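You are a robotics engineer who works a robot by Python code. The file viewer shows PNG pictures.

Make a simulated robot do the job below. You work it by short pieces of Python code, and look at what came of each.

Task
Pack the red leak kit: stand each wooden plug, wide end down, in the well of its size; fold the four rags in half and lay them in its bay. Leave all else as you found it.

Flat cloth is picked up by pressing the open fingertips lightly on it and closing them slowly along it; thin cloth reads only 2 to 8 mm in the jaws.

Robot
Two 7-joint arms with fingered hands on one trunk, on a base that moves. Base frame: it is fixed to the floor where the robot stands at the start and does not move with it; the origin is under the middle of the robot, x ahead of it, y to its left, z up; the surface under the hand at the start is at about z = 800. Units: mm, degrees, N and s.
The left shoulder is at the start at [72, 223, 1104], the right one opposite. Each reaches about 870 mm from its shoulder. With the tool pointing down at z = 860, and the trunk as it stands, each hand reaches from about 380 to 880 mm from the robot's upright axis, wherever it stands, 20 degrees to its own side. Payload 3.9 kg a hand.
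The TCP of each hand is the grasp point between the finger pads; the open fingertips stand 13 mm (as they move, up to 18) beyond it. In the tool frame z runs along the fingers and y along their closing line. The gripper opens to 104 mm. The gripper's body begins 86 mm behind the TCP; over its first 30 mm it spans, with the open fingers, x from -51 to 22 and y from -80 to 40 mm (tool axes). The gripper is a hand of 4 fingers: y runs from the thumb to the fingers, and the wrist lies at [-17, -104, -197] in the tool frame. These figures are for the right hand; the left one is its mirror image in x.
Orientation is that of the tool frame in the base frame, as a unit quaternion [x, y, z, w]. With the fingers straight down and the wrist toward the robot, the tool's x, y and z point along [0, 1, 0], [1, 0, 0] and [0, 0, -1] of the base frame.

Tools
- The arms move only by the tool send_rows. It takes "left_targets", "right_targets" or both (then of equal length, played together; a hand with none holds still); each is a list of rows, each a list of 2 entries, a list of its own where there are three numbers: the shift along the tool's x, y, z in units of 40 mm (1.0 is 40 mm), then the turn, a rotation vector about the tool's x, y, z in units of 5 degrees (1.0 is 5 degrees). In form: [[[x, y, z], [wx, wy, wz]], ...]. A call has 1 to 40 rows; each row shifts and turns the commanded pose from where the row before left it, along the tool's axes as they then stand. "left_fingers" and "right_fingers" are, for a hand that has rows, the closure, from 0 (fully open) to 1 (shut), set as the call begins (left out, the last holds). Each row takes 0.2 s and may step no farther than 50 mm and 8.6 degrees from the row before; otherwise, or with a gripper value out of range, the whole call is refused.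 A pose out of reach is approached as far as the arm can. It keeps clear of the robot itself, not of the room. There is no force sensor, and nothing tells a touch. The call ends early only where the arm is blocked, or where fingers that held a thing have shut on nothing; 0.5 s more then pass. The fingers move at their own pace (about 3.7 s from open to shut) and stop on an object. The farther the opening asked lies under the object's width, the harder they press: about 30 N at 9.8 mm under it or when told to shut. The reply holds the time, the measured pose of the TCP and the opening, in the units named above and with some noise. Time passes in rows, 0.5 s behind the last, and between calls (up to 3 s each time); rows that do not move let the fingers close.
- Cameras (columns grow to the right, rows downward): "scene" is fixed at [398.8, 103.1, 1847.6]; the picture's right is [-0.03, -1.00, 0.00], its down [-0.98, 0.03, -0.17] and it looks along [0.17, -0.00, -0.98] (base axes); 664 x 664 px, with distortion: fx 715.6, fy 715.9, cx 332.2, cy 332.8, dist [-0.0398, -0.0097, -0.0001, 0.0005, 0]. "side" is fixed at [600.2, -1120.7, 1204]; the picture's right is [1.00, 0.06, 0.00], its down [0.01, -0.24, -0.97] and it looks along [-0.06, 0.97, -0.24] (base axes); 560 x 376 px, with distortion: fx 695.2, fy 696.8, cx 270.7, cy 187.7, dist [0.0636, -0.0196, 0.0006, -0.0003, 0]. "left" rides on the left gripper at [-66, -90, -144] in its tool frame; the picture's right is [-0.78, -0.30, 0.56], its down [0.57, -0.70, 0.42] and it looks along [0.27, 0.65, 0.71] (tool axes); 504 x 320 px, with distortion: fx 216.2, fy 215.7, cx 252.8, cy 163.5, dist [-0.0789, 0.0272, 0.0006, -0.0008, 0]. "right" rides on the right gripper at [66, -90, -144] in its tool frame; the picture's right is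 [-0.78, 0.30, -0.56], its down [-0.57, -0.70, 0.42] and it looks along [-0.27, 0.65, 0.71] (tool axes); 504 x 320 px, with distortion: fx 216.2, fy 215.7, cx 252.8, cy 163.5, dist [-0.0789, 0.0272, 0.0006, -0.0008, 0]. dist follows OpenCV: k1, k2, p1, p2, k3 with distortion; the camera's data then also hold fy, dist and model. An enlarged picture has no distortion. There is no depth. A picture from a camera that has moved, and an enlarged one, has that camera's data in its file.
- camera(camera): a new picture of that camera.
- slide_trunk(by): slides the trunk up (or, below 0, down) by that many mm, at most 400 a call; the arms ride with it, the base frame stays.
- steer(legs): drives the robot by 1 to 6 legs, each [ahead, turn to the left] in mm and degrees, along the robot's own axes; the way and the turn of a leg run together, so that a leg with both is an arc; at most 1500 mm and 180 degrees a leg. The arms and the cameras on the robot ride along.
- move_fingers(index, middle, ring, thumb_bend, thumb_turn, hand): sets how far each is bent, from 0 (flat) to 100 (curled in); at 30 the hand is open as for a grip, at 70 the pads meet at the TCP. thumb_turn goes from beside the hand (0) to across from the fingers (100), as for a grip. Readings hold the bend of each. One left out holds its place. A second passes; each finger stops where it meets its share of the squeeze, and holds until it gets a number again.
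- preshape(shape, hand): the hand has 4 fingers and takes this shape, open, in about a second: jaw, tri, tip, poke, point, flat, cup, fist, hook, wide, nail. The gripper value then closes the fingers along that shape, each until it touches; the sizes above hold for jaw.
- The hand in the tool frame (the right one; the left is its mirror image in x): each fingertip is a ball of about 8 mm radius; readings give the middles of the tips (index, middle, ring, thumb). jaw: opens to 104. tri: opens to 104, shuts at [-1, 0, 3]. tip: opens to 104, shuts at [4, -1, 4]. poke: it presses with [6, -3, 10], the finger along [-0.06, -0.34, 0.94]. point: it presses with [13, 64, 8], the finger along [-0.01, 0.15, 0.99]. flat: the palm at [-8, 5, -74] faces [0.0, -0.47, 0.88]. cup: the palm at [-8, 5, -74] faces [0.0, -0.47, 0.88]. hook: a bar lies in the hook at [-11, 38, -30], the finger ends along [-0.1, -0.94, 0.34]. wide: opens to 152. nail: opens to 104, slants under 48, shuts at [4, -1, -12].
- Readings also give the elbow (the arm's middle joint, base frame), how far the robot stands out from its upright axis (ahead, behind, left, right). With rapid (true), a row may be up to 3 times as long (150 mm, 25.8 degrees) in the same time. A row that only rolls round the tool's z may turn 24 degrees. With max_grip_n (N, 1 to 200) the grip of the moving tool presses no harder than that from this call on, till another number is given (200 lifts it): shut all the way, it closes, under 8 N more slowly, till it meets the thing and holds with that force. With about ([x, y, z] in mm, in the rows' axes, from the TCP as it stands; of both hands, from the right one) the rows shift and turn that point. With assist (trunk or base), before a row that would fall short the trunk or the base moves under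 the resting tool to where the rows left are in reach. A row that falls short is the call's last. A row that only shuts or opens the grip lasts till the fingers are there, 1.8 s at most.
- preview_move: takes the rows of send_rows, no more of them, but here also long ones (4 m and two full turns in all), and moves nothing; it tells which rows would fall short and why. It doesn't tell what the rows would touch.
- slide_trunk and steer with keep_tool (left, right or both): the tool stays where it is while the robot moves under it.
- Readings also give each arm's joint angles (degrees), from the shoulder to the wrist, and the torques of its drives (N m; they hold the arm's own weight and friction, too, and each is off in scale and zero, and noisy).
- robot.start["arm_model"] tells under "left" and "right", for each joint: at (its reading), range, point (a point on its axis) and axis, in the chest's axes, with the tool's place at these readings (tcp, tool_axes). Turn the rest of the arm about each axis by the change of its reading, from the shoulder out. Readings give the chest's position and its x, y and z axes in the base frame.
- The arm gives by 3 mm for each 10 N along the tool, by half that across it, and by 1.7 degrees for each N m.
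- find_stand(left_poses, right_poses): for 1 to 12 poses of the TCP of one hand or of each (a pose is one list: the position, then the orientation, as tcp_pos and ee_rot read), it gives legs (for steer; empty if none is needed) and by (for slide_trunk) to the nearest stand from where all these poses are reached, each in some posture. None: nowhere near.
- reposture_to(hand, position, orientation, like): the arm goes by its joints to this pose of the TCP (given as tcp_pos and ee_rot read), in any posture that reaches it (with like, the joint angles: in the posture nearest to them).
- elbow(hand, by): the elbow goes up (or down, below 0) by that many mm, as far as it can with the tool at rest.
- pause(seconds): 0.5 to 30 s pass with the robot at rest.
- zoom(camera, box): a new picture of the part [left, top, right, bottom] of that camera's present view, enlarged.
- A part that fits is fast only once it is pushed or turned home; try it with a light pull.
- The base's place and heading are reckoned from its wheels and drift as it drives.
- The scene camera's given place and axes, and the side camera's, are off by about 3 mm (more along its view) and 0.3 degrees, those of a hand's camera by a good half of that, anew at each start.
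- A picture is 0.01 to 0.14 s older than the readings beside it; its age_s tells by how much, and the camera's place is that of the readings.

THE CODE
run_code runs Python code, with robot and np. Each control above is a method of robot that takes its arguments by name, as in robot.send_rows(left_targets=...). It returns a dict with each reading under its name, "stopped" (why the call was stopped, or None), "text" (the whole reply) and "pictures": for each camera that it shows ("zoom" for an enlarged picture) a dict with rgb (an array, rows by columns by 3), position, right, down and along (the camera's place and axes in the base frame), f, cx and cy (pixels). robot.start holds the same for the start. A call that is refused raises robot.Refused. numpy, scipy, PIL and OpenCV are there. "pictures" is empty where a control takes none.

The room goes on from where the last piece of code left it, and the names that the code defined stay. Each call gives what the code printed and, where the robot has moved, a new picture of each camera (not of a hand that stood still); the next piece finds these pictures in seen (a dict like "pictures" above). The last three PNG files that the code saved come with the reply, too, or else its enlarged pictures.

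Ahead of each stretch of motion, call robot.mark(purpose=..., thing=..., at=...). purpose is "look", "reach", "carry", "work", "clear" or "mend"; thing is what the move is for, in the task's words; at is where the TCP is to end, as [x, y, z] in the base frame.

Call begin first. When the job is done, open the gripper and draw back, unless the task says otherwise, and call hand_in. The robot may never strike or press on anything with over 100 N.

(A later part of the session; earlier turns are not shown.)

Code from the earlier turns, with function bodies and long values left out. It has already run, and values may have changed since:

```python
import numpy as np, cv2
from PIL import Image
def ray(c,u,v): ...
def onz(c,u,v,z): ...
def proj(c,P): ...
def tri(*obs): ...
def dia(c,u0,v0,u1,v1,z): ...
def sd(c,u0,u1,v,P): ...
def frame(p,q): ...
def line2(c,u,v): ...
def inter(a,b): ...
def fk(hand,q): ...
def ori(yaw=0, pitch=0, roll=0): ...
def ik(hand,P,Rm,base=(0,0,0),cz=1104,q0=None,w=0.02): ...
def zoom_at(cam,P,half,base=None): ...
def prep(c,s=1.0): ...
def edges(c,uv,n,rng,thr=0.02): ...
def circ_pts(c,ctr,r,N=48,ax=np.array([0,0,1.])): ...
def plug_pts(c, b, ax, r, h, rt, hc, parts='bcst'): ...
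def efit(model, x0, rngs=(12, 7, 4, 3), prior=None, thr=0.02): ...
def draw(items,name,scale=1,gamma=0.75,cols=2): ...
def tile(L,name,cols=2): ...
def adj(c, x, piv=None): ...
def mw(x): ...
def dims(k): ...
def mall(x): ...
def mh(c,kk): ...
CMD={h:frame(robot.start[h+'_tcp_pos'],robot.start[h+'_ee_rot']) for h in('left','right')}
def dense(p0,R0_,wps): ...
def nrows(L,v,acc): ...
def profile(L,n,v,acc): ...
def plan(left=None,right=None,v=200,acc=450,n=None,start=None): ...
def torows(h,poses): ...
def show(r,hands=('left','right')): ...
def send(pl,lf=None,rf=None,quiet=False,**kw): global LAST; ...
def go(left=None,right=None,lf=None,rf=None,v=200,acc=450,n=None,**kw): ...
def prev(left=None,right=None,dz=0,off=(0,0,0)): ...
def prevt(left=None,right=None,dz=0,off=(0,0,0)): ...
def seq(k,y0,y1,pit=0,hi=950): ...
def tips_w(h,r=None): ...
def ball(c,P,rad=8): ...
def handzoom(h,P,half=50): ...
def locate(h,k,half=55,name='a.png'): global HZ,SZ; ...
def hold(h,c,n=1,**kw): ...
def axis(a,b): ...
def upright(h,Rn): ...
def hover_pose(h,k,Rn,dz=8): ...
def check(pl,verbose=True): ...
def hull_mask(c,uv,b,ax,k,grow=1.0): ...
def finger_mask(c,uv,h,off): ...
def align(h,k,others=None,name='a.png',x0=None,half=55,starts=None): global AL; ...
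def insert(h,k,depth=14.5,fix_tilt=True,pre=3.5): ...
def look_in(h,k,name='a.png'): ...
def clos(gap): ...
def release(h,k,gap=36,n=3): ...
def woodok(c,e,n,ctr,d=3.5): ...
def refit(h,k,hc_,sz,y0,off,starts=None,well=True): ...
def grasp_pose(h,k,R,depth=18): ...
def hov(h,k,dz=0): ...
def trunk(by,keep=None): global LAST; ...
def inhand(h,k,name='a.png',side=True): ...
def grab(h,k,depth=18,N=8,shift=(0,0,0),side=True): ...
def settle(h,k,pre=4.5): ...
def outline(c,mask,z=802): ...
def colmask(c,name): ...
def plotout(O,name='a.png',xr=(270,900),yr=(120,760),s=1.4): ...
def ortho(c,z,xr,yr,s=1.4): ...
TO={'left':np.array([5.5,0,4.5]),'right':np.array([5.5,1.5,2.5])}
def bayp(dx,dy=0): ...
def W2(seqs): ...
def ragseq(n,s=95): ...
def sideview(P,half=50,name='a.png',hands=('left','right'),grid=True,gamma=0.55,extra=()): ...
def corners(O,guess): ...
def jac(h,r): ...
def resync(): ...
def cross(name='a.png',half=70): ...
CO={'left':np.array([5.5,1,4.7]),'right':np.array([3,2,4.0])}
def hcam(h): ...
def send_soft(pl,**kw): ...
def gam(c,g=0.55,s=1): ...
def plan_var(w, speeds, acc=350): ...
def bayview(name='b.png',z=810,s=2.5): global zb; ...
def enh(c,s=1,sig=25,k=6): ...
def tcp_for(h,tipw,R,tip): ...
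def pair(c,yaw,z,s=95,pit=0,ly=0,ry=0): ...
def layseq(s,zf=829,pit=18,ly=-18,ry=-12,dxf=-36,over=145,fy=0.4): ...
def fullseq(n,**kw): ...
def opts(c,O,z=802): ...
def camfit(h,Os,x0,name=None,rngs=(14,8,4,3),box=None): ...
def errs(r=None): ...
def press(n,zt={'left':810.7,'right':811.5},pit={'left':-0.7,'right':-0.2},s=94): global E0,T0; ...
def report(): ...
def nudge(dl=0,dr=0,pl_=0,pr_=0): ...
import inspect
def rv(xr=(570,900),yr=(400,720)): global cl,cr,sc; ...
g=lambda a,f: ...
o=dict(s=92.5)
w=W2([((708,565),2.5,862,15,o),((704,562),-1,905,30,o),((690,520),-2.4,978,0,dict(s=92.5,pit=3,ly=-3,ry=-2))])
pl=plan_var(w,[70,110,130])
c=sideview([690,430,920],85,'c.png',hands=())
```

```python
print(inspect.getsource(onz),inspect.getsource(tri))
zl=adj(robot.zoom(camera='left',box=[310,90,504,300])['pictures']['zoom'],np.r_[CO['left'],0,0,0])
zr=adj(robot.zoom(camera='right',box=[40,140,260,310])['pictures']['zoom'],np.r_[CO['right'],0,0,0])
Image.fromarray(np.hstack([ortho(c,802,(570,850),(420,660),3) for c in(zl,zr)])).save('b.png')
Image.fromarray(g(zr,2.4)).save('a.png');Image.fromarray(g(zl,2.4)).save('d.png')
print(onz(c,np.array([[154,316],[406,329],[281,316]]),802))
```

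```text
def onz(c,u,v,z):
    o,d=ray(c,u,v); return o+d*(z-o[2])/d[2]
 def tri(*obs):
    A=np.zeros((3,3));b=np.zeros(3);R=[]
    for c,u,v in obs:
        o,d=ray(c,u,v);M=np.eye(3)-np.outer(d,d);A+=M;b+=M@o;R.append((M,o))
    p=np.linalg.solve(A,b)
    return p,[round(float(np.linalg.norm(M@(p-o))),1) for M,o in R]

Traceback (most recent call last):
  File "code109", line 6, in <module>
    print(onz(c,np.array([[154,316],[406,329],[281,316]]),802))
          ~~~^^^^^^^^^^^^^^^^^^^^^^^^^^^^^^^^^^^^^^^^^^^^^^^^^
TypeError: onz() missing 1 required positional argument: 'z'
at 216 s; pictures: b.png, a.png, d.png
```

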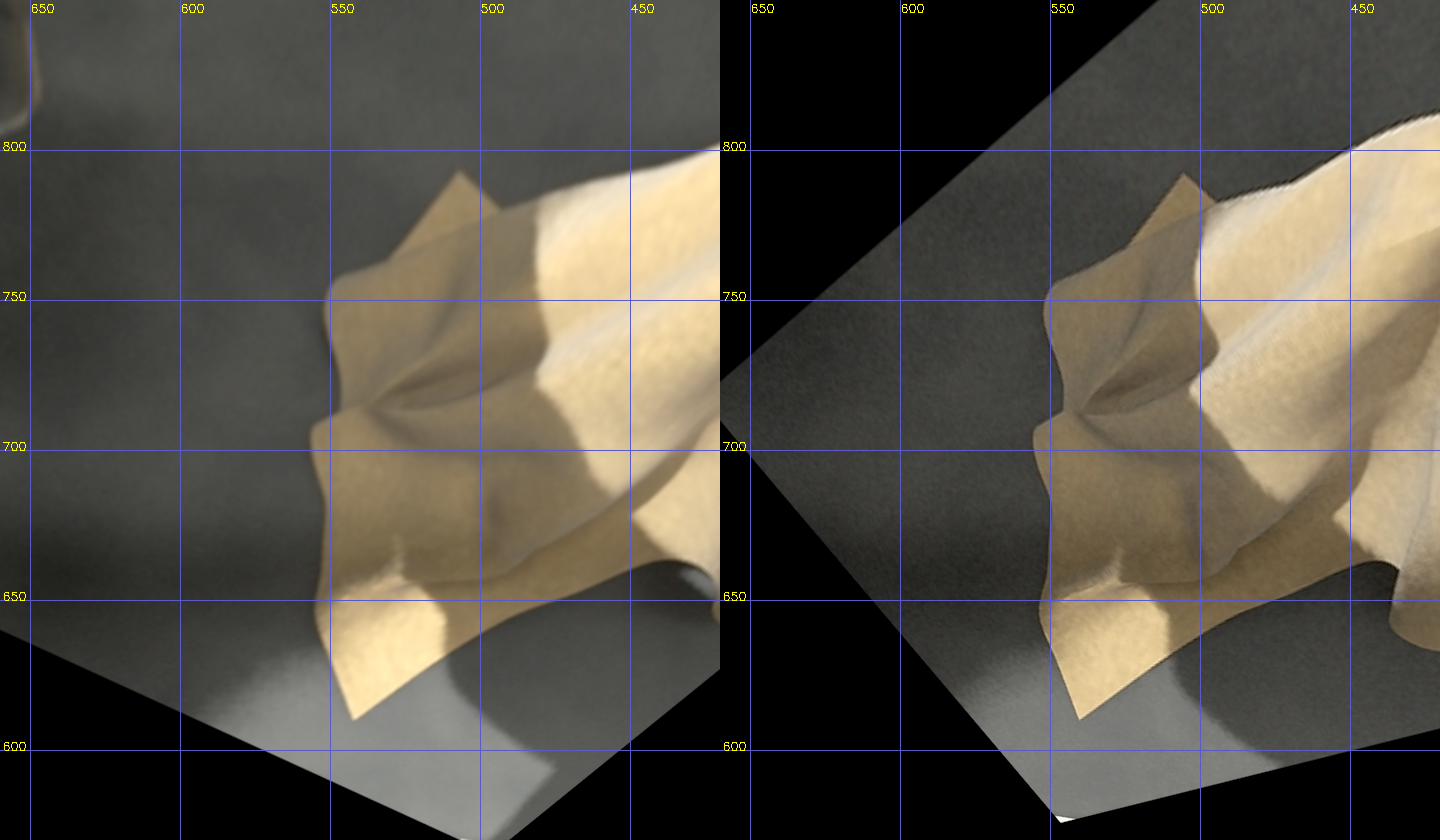

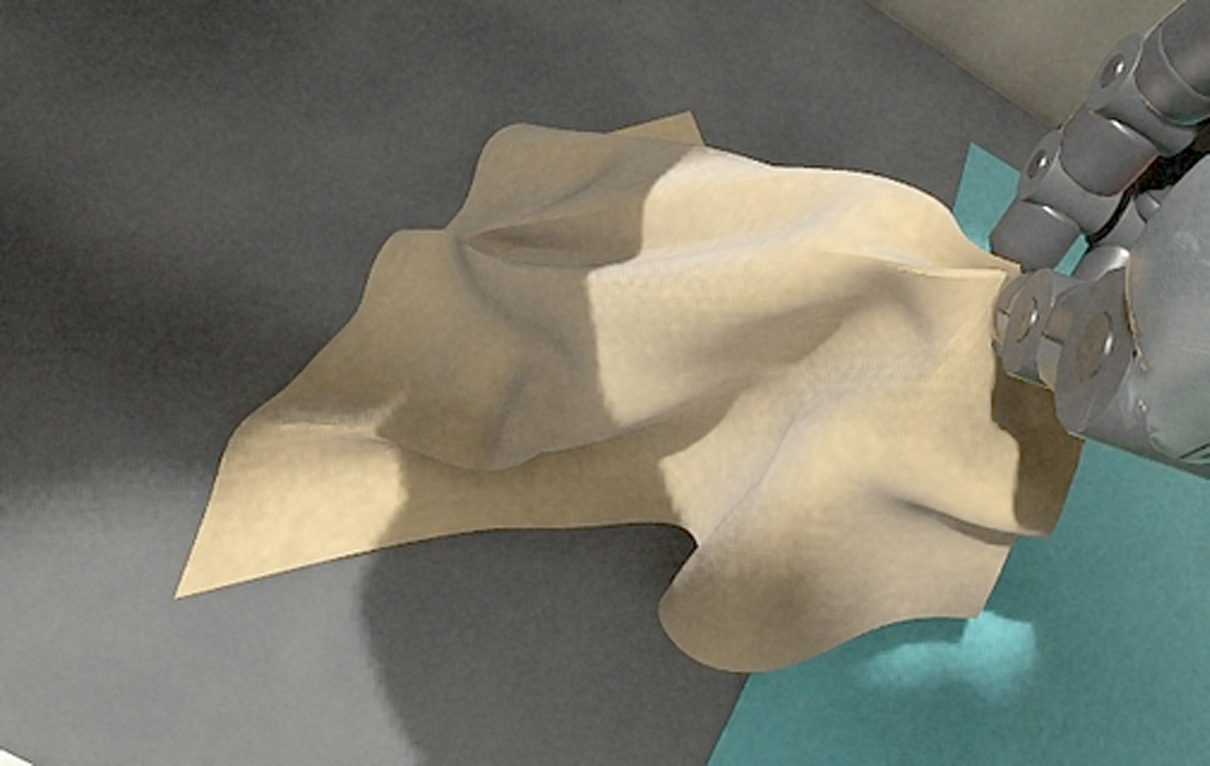

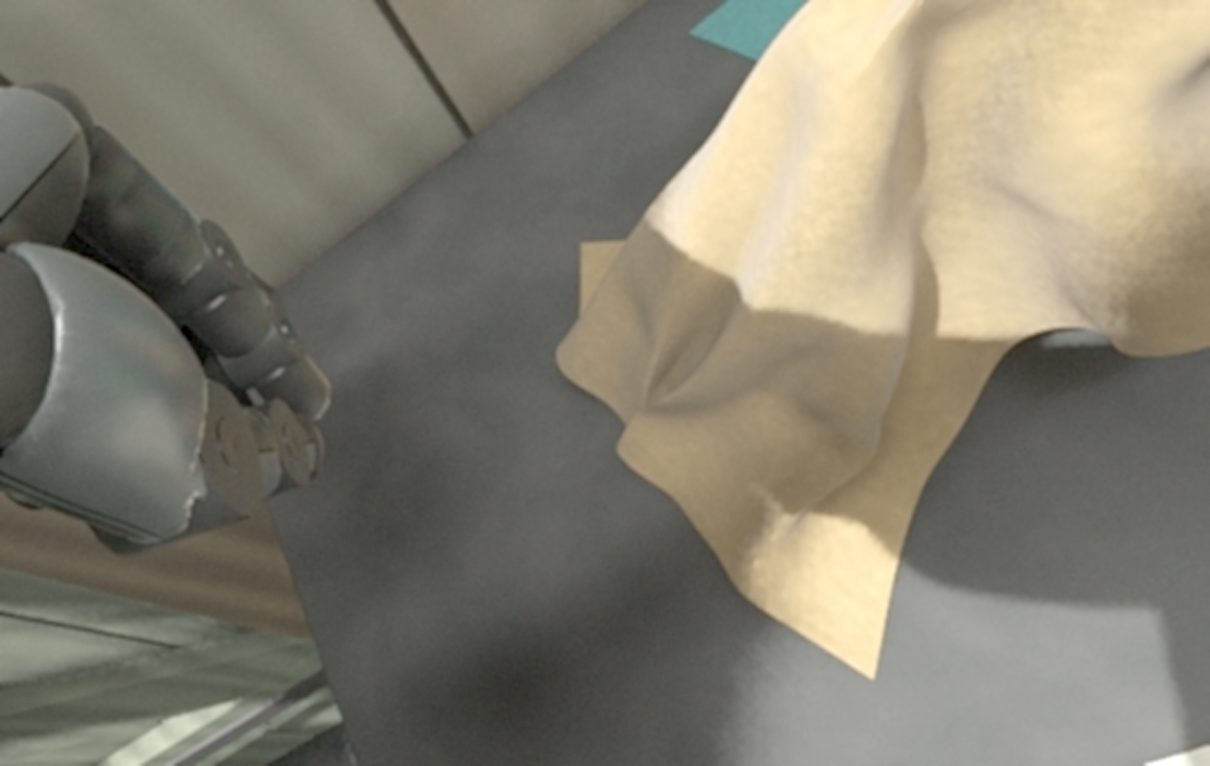

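```python
wr=[(np.array([693,398,958])-TO['right'],ori(-4,2),20),(np.array([701,368,920])-TO['right'],ori(-4,1),0)]
wl=[(np.array([708,560,925])-TO['left'],ori(-4,1),30),(np.array([712,528,872])-TO['left'],ori(-4,-0.5),0)]
pl=plan(wl,wr,n=10);print(check(pl))
robot.mark(purpose='mend',thing='tan rag',at=wl[-1][0].round().tolist())
r=send_soft(pl,lf=clos(52));report()
zl=adj(robot.zoom(camera='left',box=[200,60,504,320])['pictures']['zoom'],np.r_[CO['left'],0,0,0])
zr=adj(robot.zoom(camera='right',box=[0,80,290,320])['pictures']['zoom'],np.r_[CO['right'],0,0,0])
Image.fromarray(np.hstack([ortho(c,802,(570,850),(400,640),3) for c in(zl,zr)])).save('b.png')
Image.fromarray(g(zl,2.4)).save('a.png')
c=sideview([700,450,860],70,'c.png',hands=())
```

```text
True
left tcp [704.9 525.6 868.2] err [-0.1  0.1  0.2] rot [-0. -0.  0.] gap 53.2 q [31, 44, -29, 103, 33, -75, 37] elb [302, 703, 977]
right tcp [696.8 363.7 916.3] err [ 0.3  0.2 -0.2] rot [-0.1 -0.2  0. ] gap 4.6 q [97, 30, -90, 73, -113, 64, -105] elb [434, 64, 1209]
t 217.9 chest [59.6, 307.2, 1142.5] stopped None
left true [711.9 528.1 872.2] gives [-0.1 -0.5 -1.4  0.2 -0.1 -0.2] F~ [0.9 2.9 0. ] gap 53.2 [[-8.9, 35.0, 4.4], [11.0, 35.0, 4.0], [29.3, -7.0, -54.7], [-0.3, -36.4, 3.0]]
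right true [701.3 368.2 919.8] gives [-0.1  0.1 -1.6 -0.1 -0.1 -0.1] F~ [ 0.3  0.1 -3.4] gap 4.6 [[7.8, 9.5, 3.1], [-10.8, 7.9, 2.9], [-30.3, -3.8, -63.4], [0.7, -5.1, 1.4]]
at 218 s; pictures: scene, right, left, side, b.png, a.png, c.png
```

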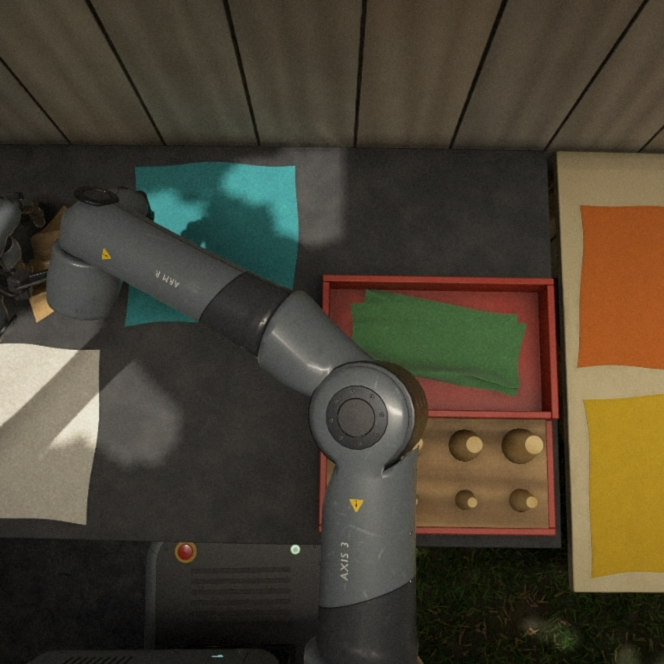

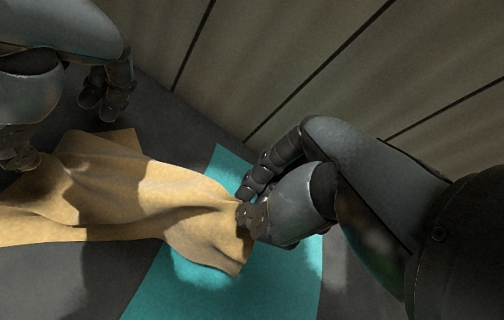

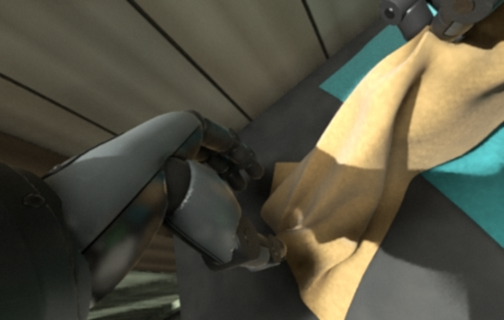

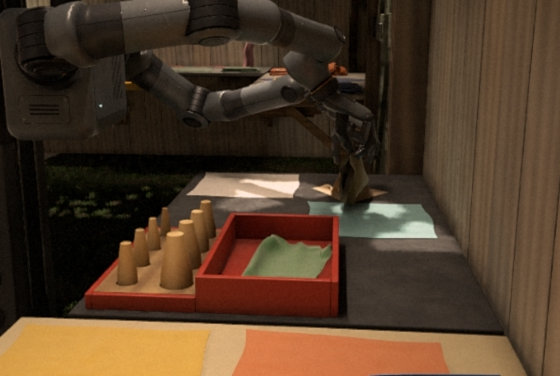

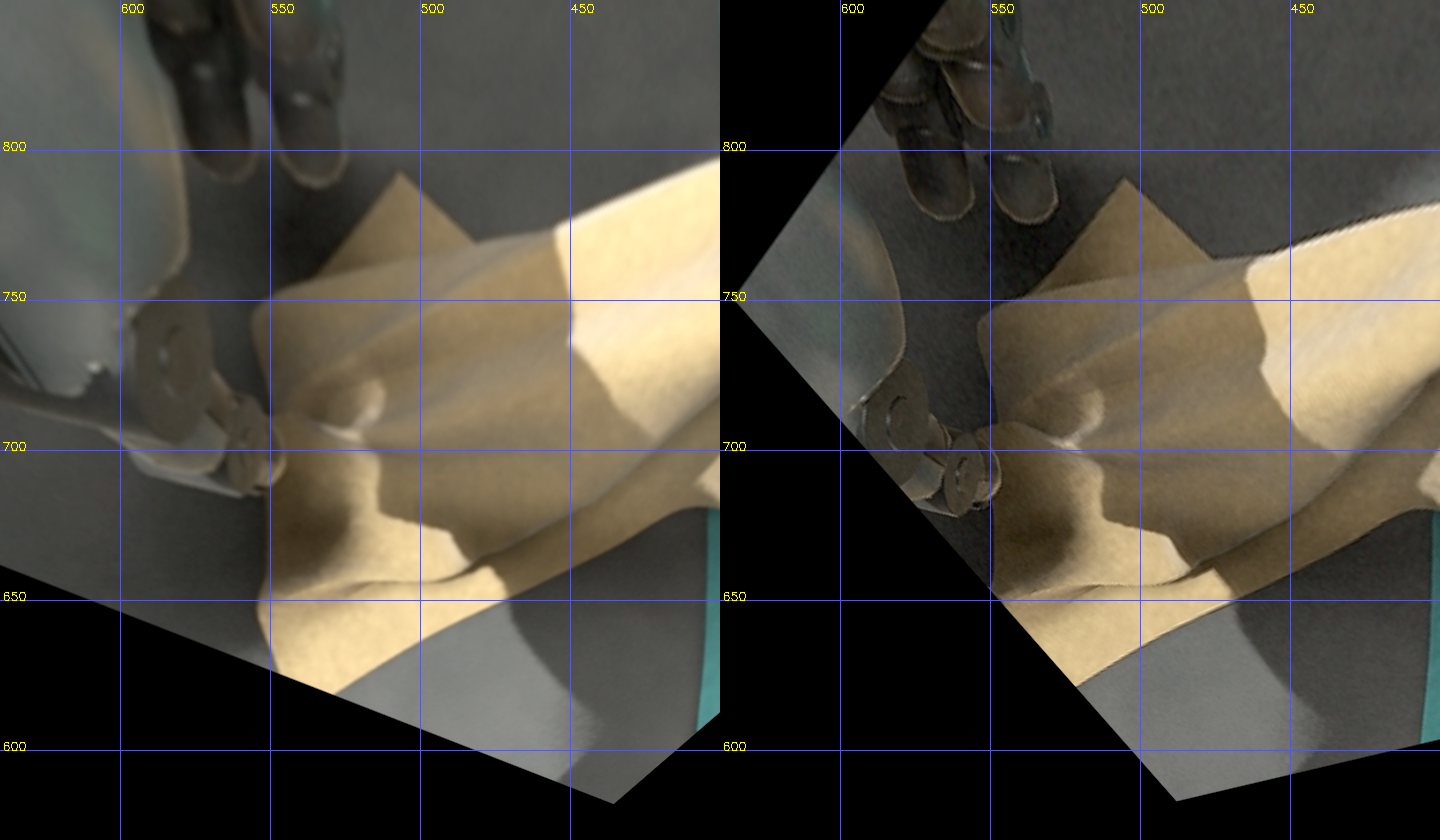

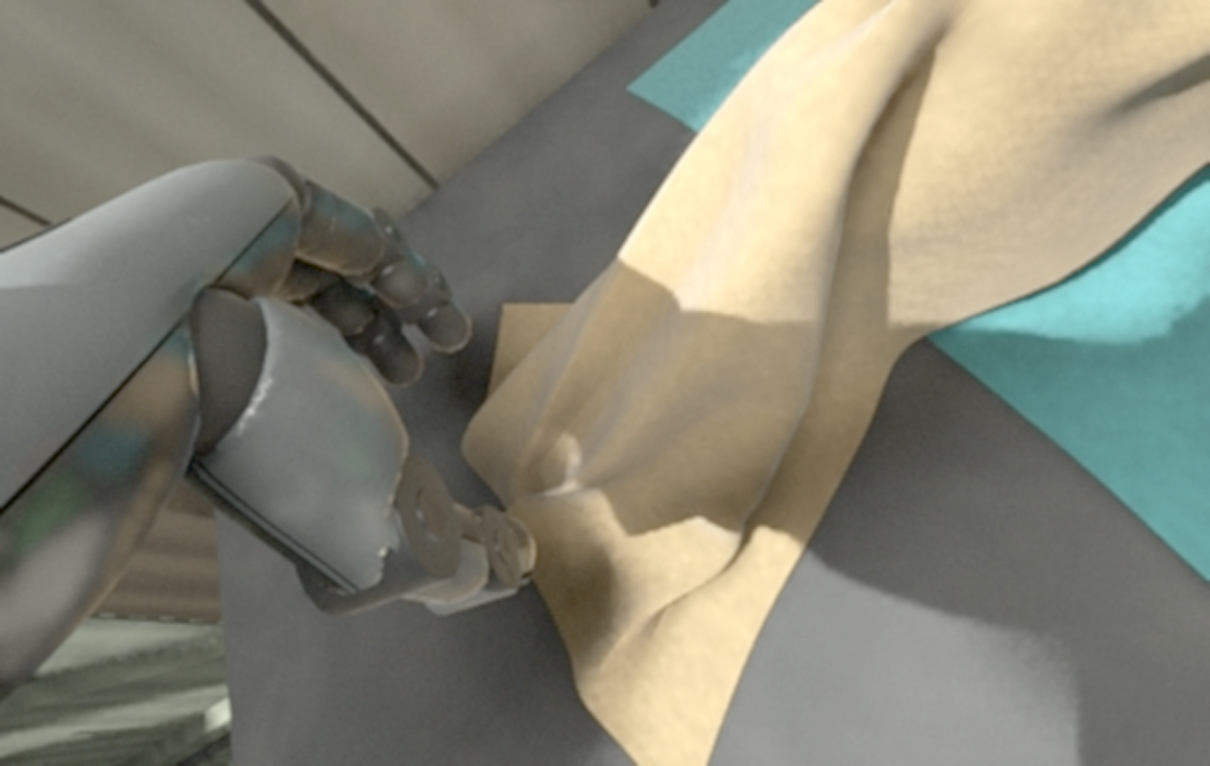

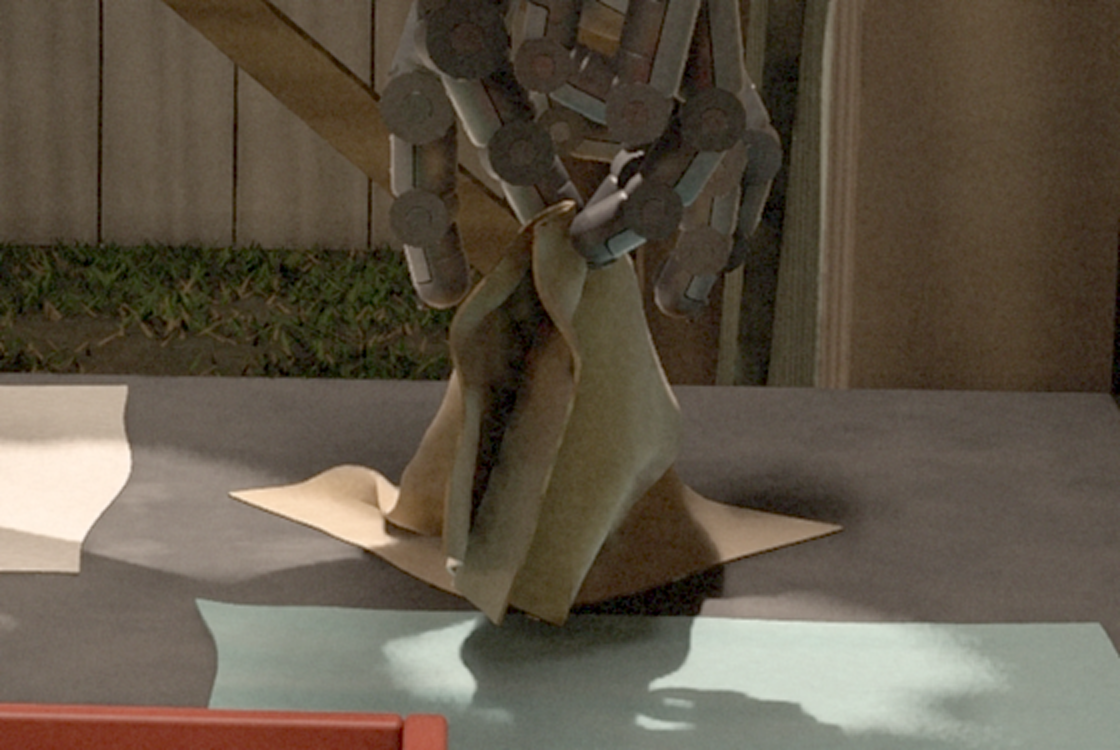

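```python
q=np.r_[np.array([710,520])-TO['left'][:2],803.0];R2=ori(-4,-1.0)
pl=plan([(q+[0,1,35],R2,10),(q,R2,0)],None,v=55,acc=120)
print(len(pl['left']))
robot.mark(purpose='mend',thing='tan rag',at=q.round().tolist())
r=send_soft(pl,lf=clos(40));report()
def lv(yr=(400,640)):
    global zl,zr
    zl=adj(robot.zoom(camera='left',box=[200,100,420,320])['pictures']['zoom'],np.r_[CO['left'],0,0,0])
    zr=adj(robot.zoom(camera='right',box=[0,90,200,270])['pictures']['zoom'],np.r_[CO['right'],0,0,0])
    Image.fromarray(g(zl,2.2)).save('a.png');Image.fromarray(g(zr,2.2)).save('b.png')
lv()
```

```text
9
left tcp [703.2 516.7 807.2] err [ 0.2 -0.8  4.2] rot [-0.  -0.3 -0.1] gap 41.4 q [28, 41, -33, 98, 28, -68, 38] elb [290, 692, 957]
t 220.1 chest [58.9, 306.7, 1142.6] stopped None
left true [710.2 519.2 811.2] gives [ 0.2 -1.4  2.6  0.2 -0.4 -0.4] F~ [-0.4  3.5  5.9] gap 41.4 [[-9.4, 27.9, 4.8], [11.0, 29.0, 3.9], [29.3, -7.0, -54.7], [-0.1, -29.8, 2.5]]
right true [700.6 367.8 920.3] gives [-0.8 -0.3 -1.1 -0.2 -0.2 -0.1] F~ [-1.  -1.5 -2.1] gap 4.6 [[7.8, 9.5, 3.1], [-10.8, 7.9, 2.9], [-30.3, -3.8, -63.4], [0.7, -5.1, 1.4]]
at 220 s; pictures: scene, left, side, a.png, b.png
```

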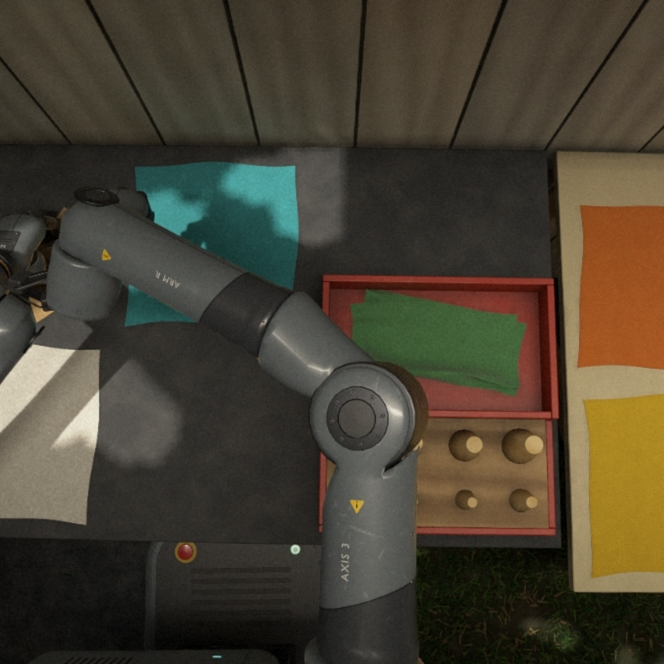

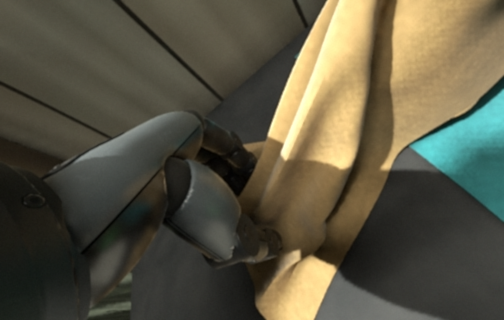

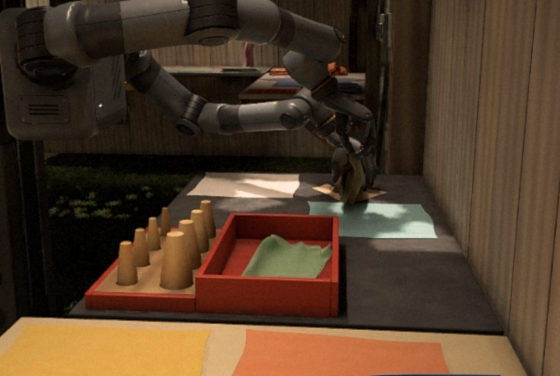

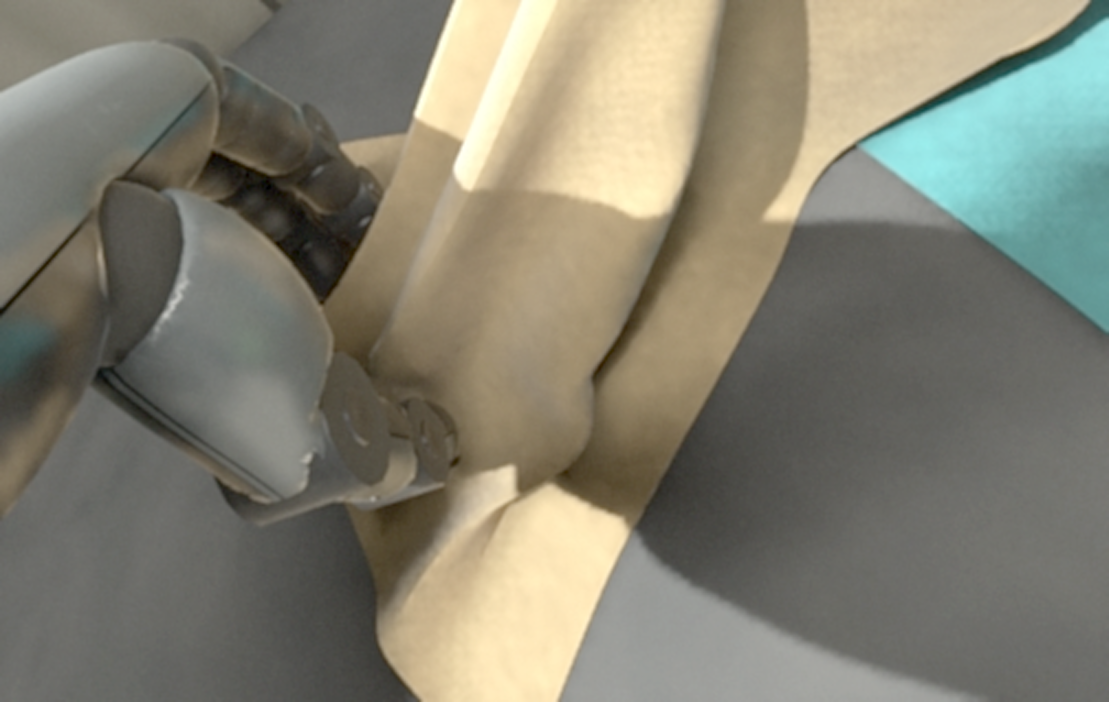

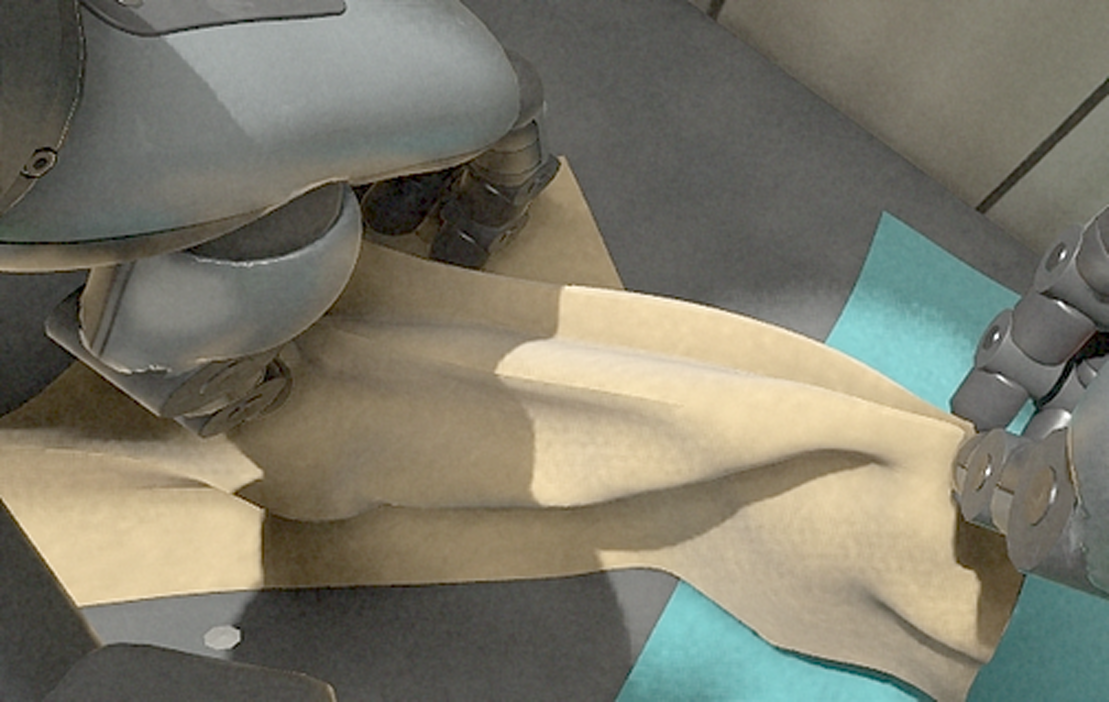

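```python
p,R=CMD['left']
pl={'left':[(p+np.array([24,3,0])*f+[0,0,-0.5*f],R) for f in np.linspace(0,1,12)[1:]]}
robot.mark(purpose='mend',thing='tan rag',at=pl['left'][-1][0].round().tolist())
r=send_soft(pl,lf=clos(96));report()
zl=adj(robot.zoom(camera='left',box=[170,60,504,320])['pictures']['zoom'],np.r_[CO['left'],0,0,0])
zr=adj(robot.zoom(camera='right',box=[0,70,250,280])['pictures']['zoom'],np.r_[CO['right'],0,0,0])
Image.fromarray(np.hstack([ortho(c,802,(570,870),(400,620),3) for c in(zl,zr)])).save('c.png')
Image.fromarray(g(zl,2.2)).save('a.png');Image.fromarray(g(zr,2.2)).save('b.png');print(tips_w('left')+TO['left'])
```

```text
left tcp [726.9 520.2 805.7] err [-0.1 -0.3  3.2] rot [ 0.  -0.8  0. ] gap 93.4 q [31, 39, -34, 92, 29, -66, 36] elb [307, 682, 962]
t 222.8 chest [58.4, 306.5, 1142.6] stopped None
left true [733.9 522.7 809.7] gives [-0.1 -0.9  1.6  0.3 -0.8 -0.2] F~ [-5.5  4.   7.2] gap 93.4 [[-11.2, 56.9, 2.3], [10.9, 55.9, 4.3], [29.3, -7.0, -54.7], [-0.1, -58.5, 1.8]]
right true [700.2 368.1 920.6] gives [-1.2 -0.  -0.8 -0.2 -0.2 -0.1] F~ [-0.2 -0.7 -3. ] gap 4.6 [[7.8, 9.5, 3.1], [-10.8, 7.9, 2.9], [-30.3, -3.8, -63.4], [0.7, -5.1, 1.4]]
[[789.9 507.6 807.1]
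 [790.4 529.7 805.2]
 [729.2 552.3 864.5]
 [675.5 526.7 808.2]]
at 223 s; pictures: scene, left, side, c.png, a.png, b.png
```

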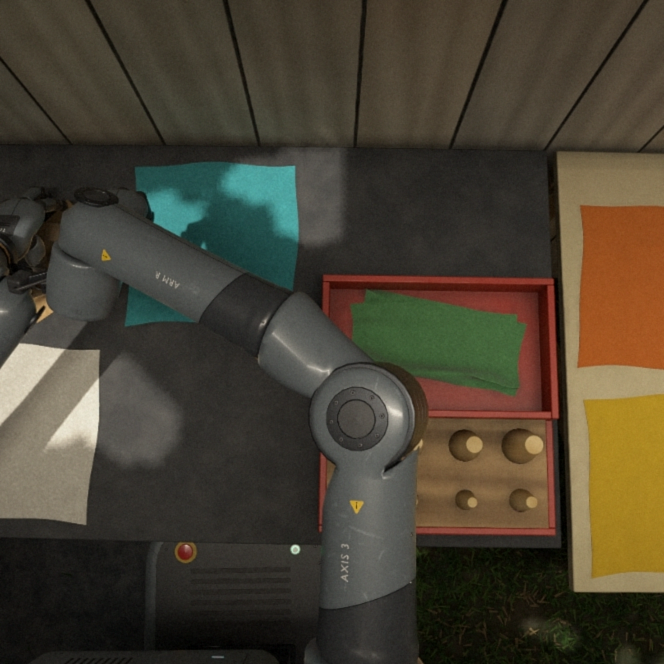

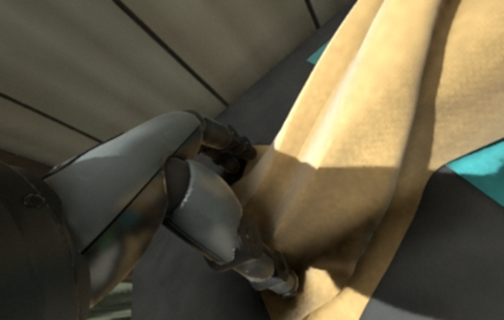

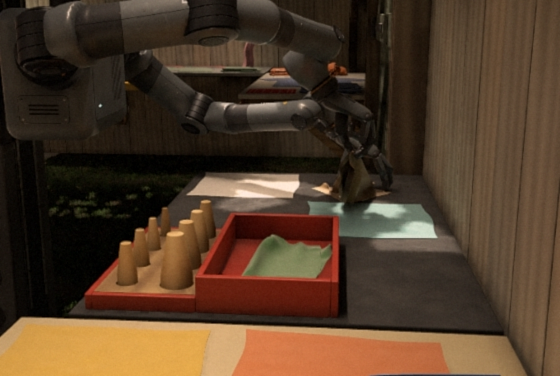

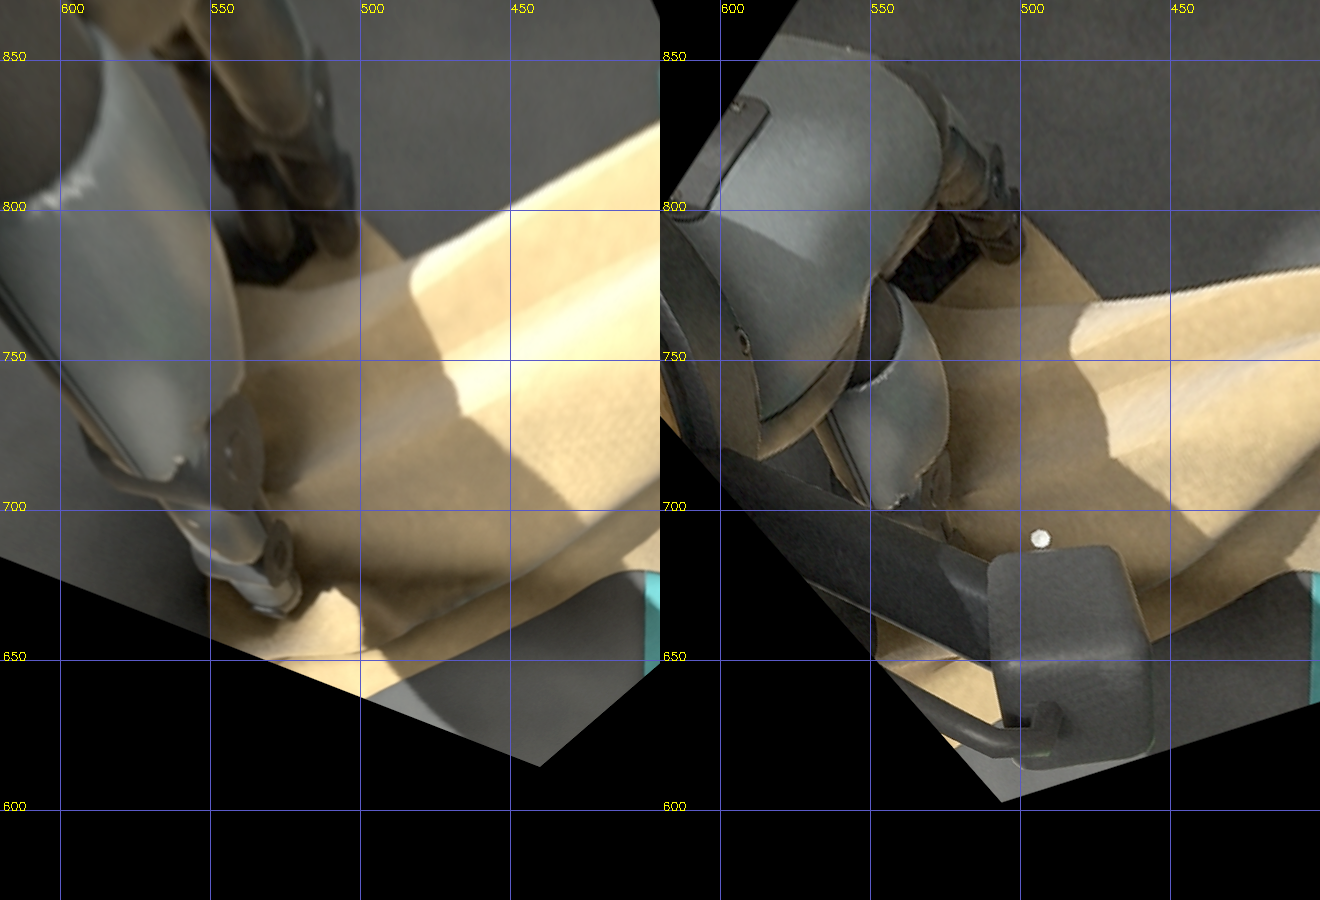

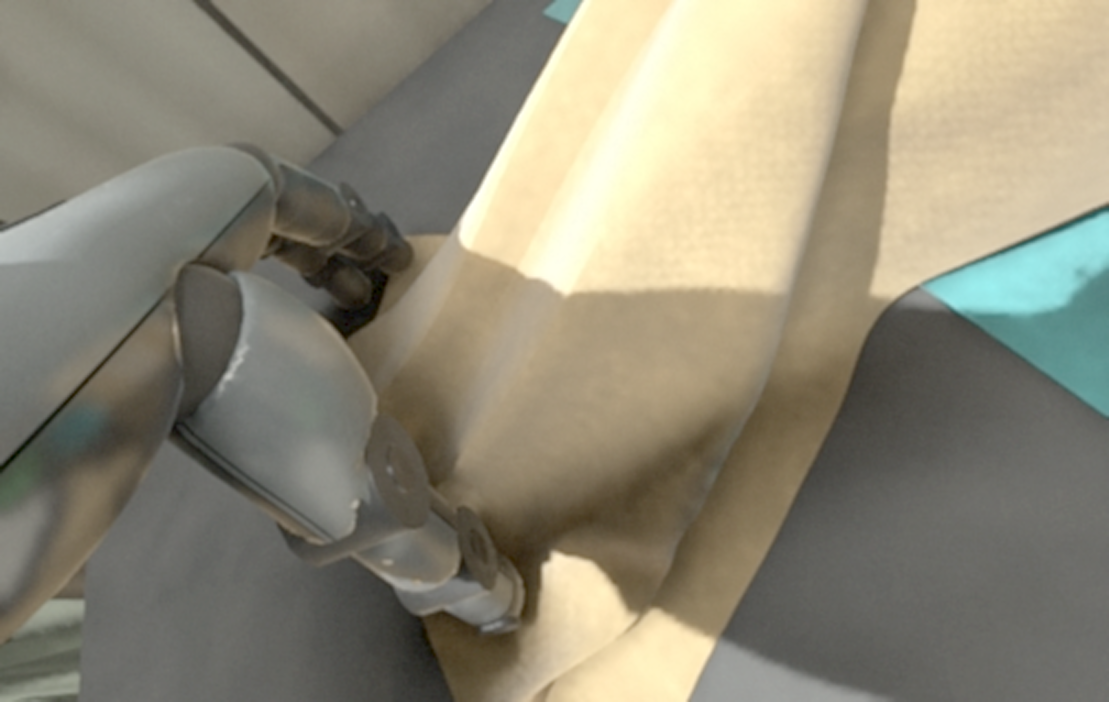

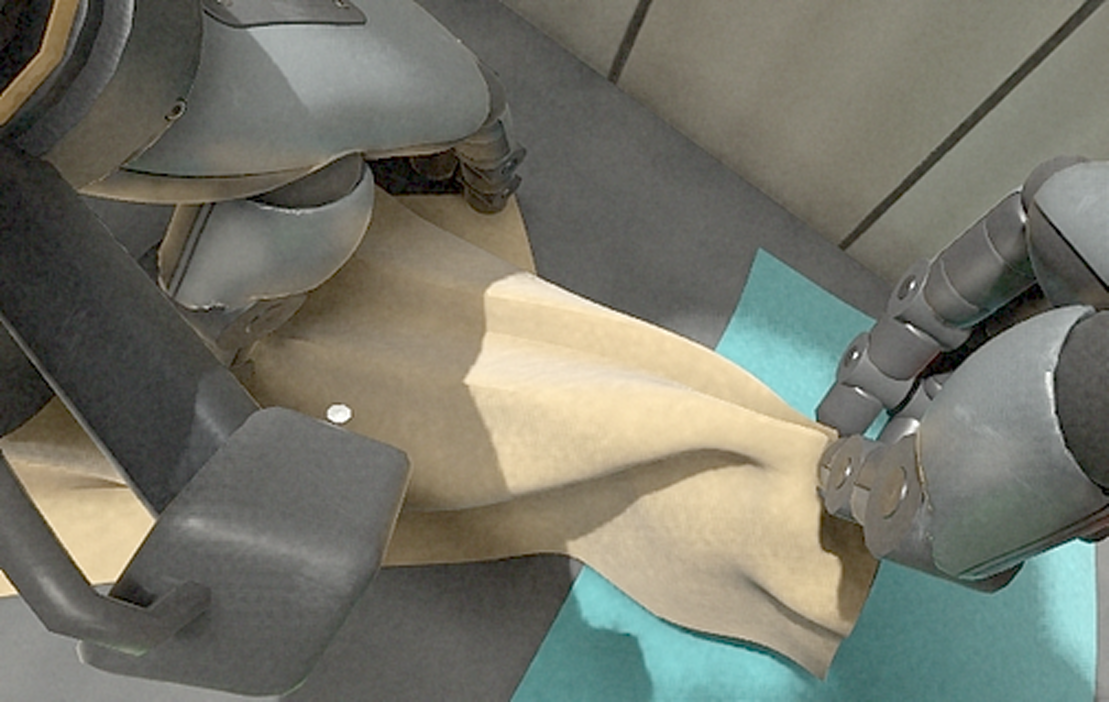

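```python
p,R=CMD['left']
q=np.array([712,535,868])-TO['left']
pl=plan([(p+[0,0,30],R,15),(q,ori(-4,-1),0)],None,v=90,acc=250)
robot.mark(purpose='mend',thing='tan rag',at=q.round().tolist())
r=send_soft(pl);report()
zl=adj(robot.zoom(camera='left',box=[200,100,440,320])['pictures']['zoom'],np.r_[CO['left'],0,0,0])
zr=adj(robot.zoom(camera='right',box=[0,90,220,280])['pictures']['zoom'],np.r_[CO['right'],0,0,0])
zs=robot.zoom(camera='scene',box=[0,180,150,330])['pictures']['zoom']
Image.fromarray(np.hstack([ortho(c,802,(590,830),(440,600),3.2) for c in(zl,zr,zs)])).save('c.png')
Image.fromarray(g(zl,2.2)).save('a.png');Image.fromarray(g(zr,2.2)).save('b.png');print(tips_w('left')+TO['left'])
```

```text
left tcp [705.6 532.2 864.4] err [ 0.6 -0.3  0.4] rot [-0.1 -0.1  0. ] gap 93.1 q [31, 45, -29, 102, 34, -74, 37] elb [300, 706, 978]
t 225.2 chest [59.8, 306.9, 1142.2] stopped None
left true [712.6 534.7 868.4] gives [ 0.6 -0.9 -1.2  0.1 -0.2 -0.2] F~ [-3.4  4.1  2.2] gap 93.1 [[-11.2, 56.9, 2.3], [10.8, 58.4, 4.6], [29.3, -7.0, -54.7], [-0.1, -58.5, 1.8]]
right true [701.3 368.2 919.9] gives [-0.1  0.1 -1.5 -0.1 -0.1 -0.1] F~ [-0.1 -0.7 -3.1] gap 4.6 [[7.8, 9.5, 3.1], [-10.8, 7.9, 2.9], [-30.3, -3.8, -63.4], [0.7, -5.1, 1.4]]
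[[768.5 519.6 865.2]
 [771.5 541.4 862.9]
 [708.5 564.5 923.1]
 [654.2 538.7 867.5]]
at 226 s; pictures: scene, left, side, c.png, a.png, b.png
```

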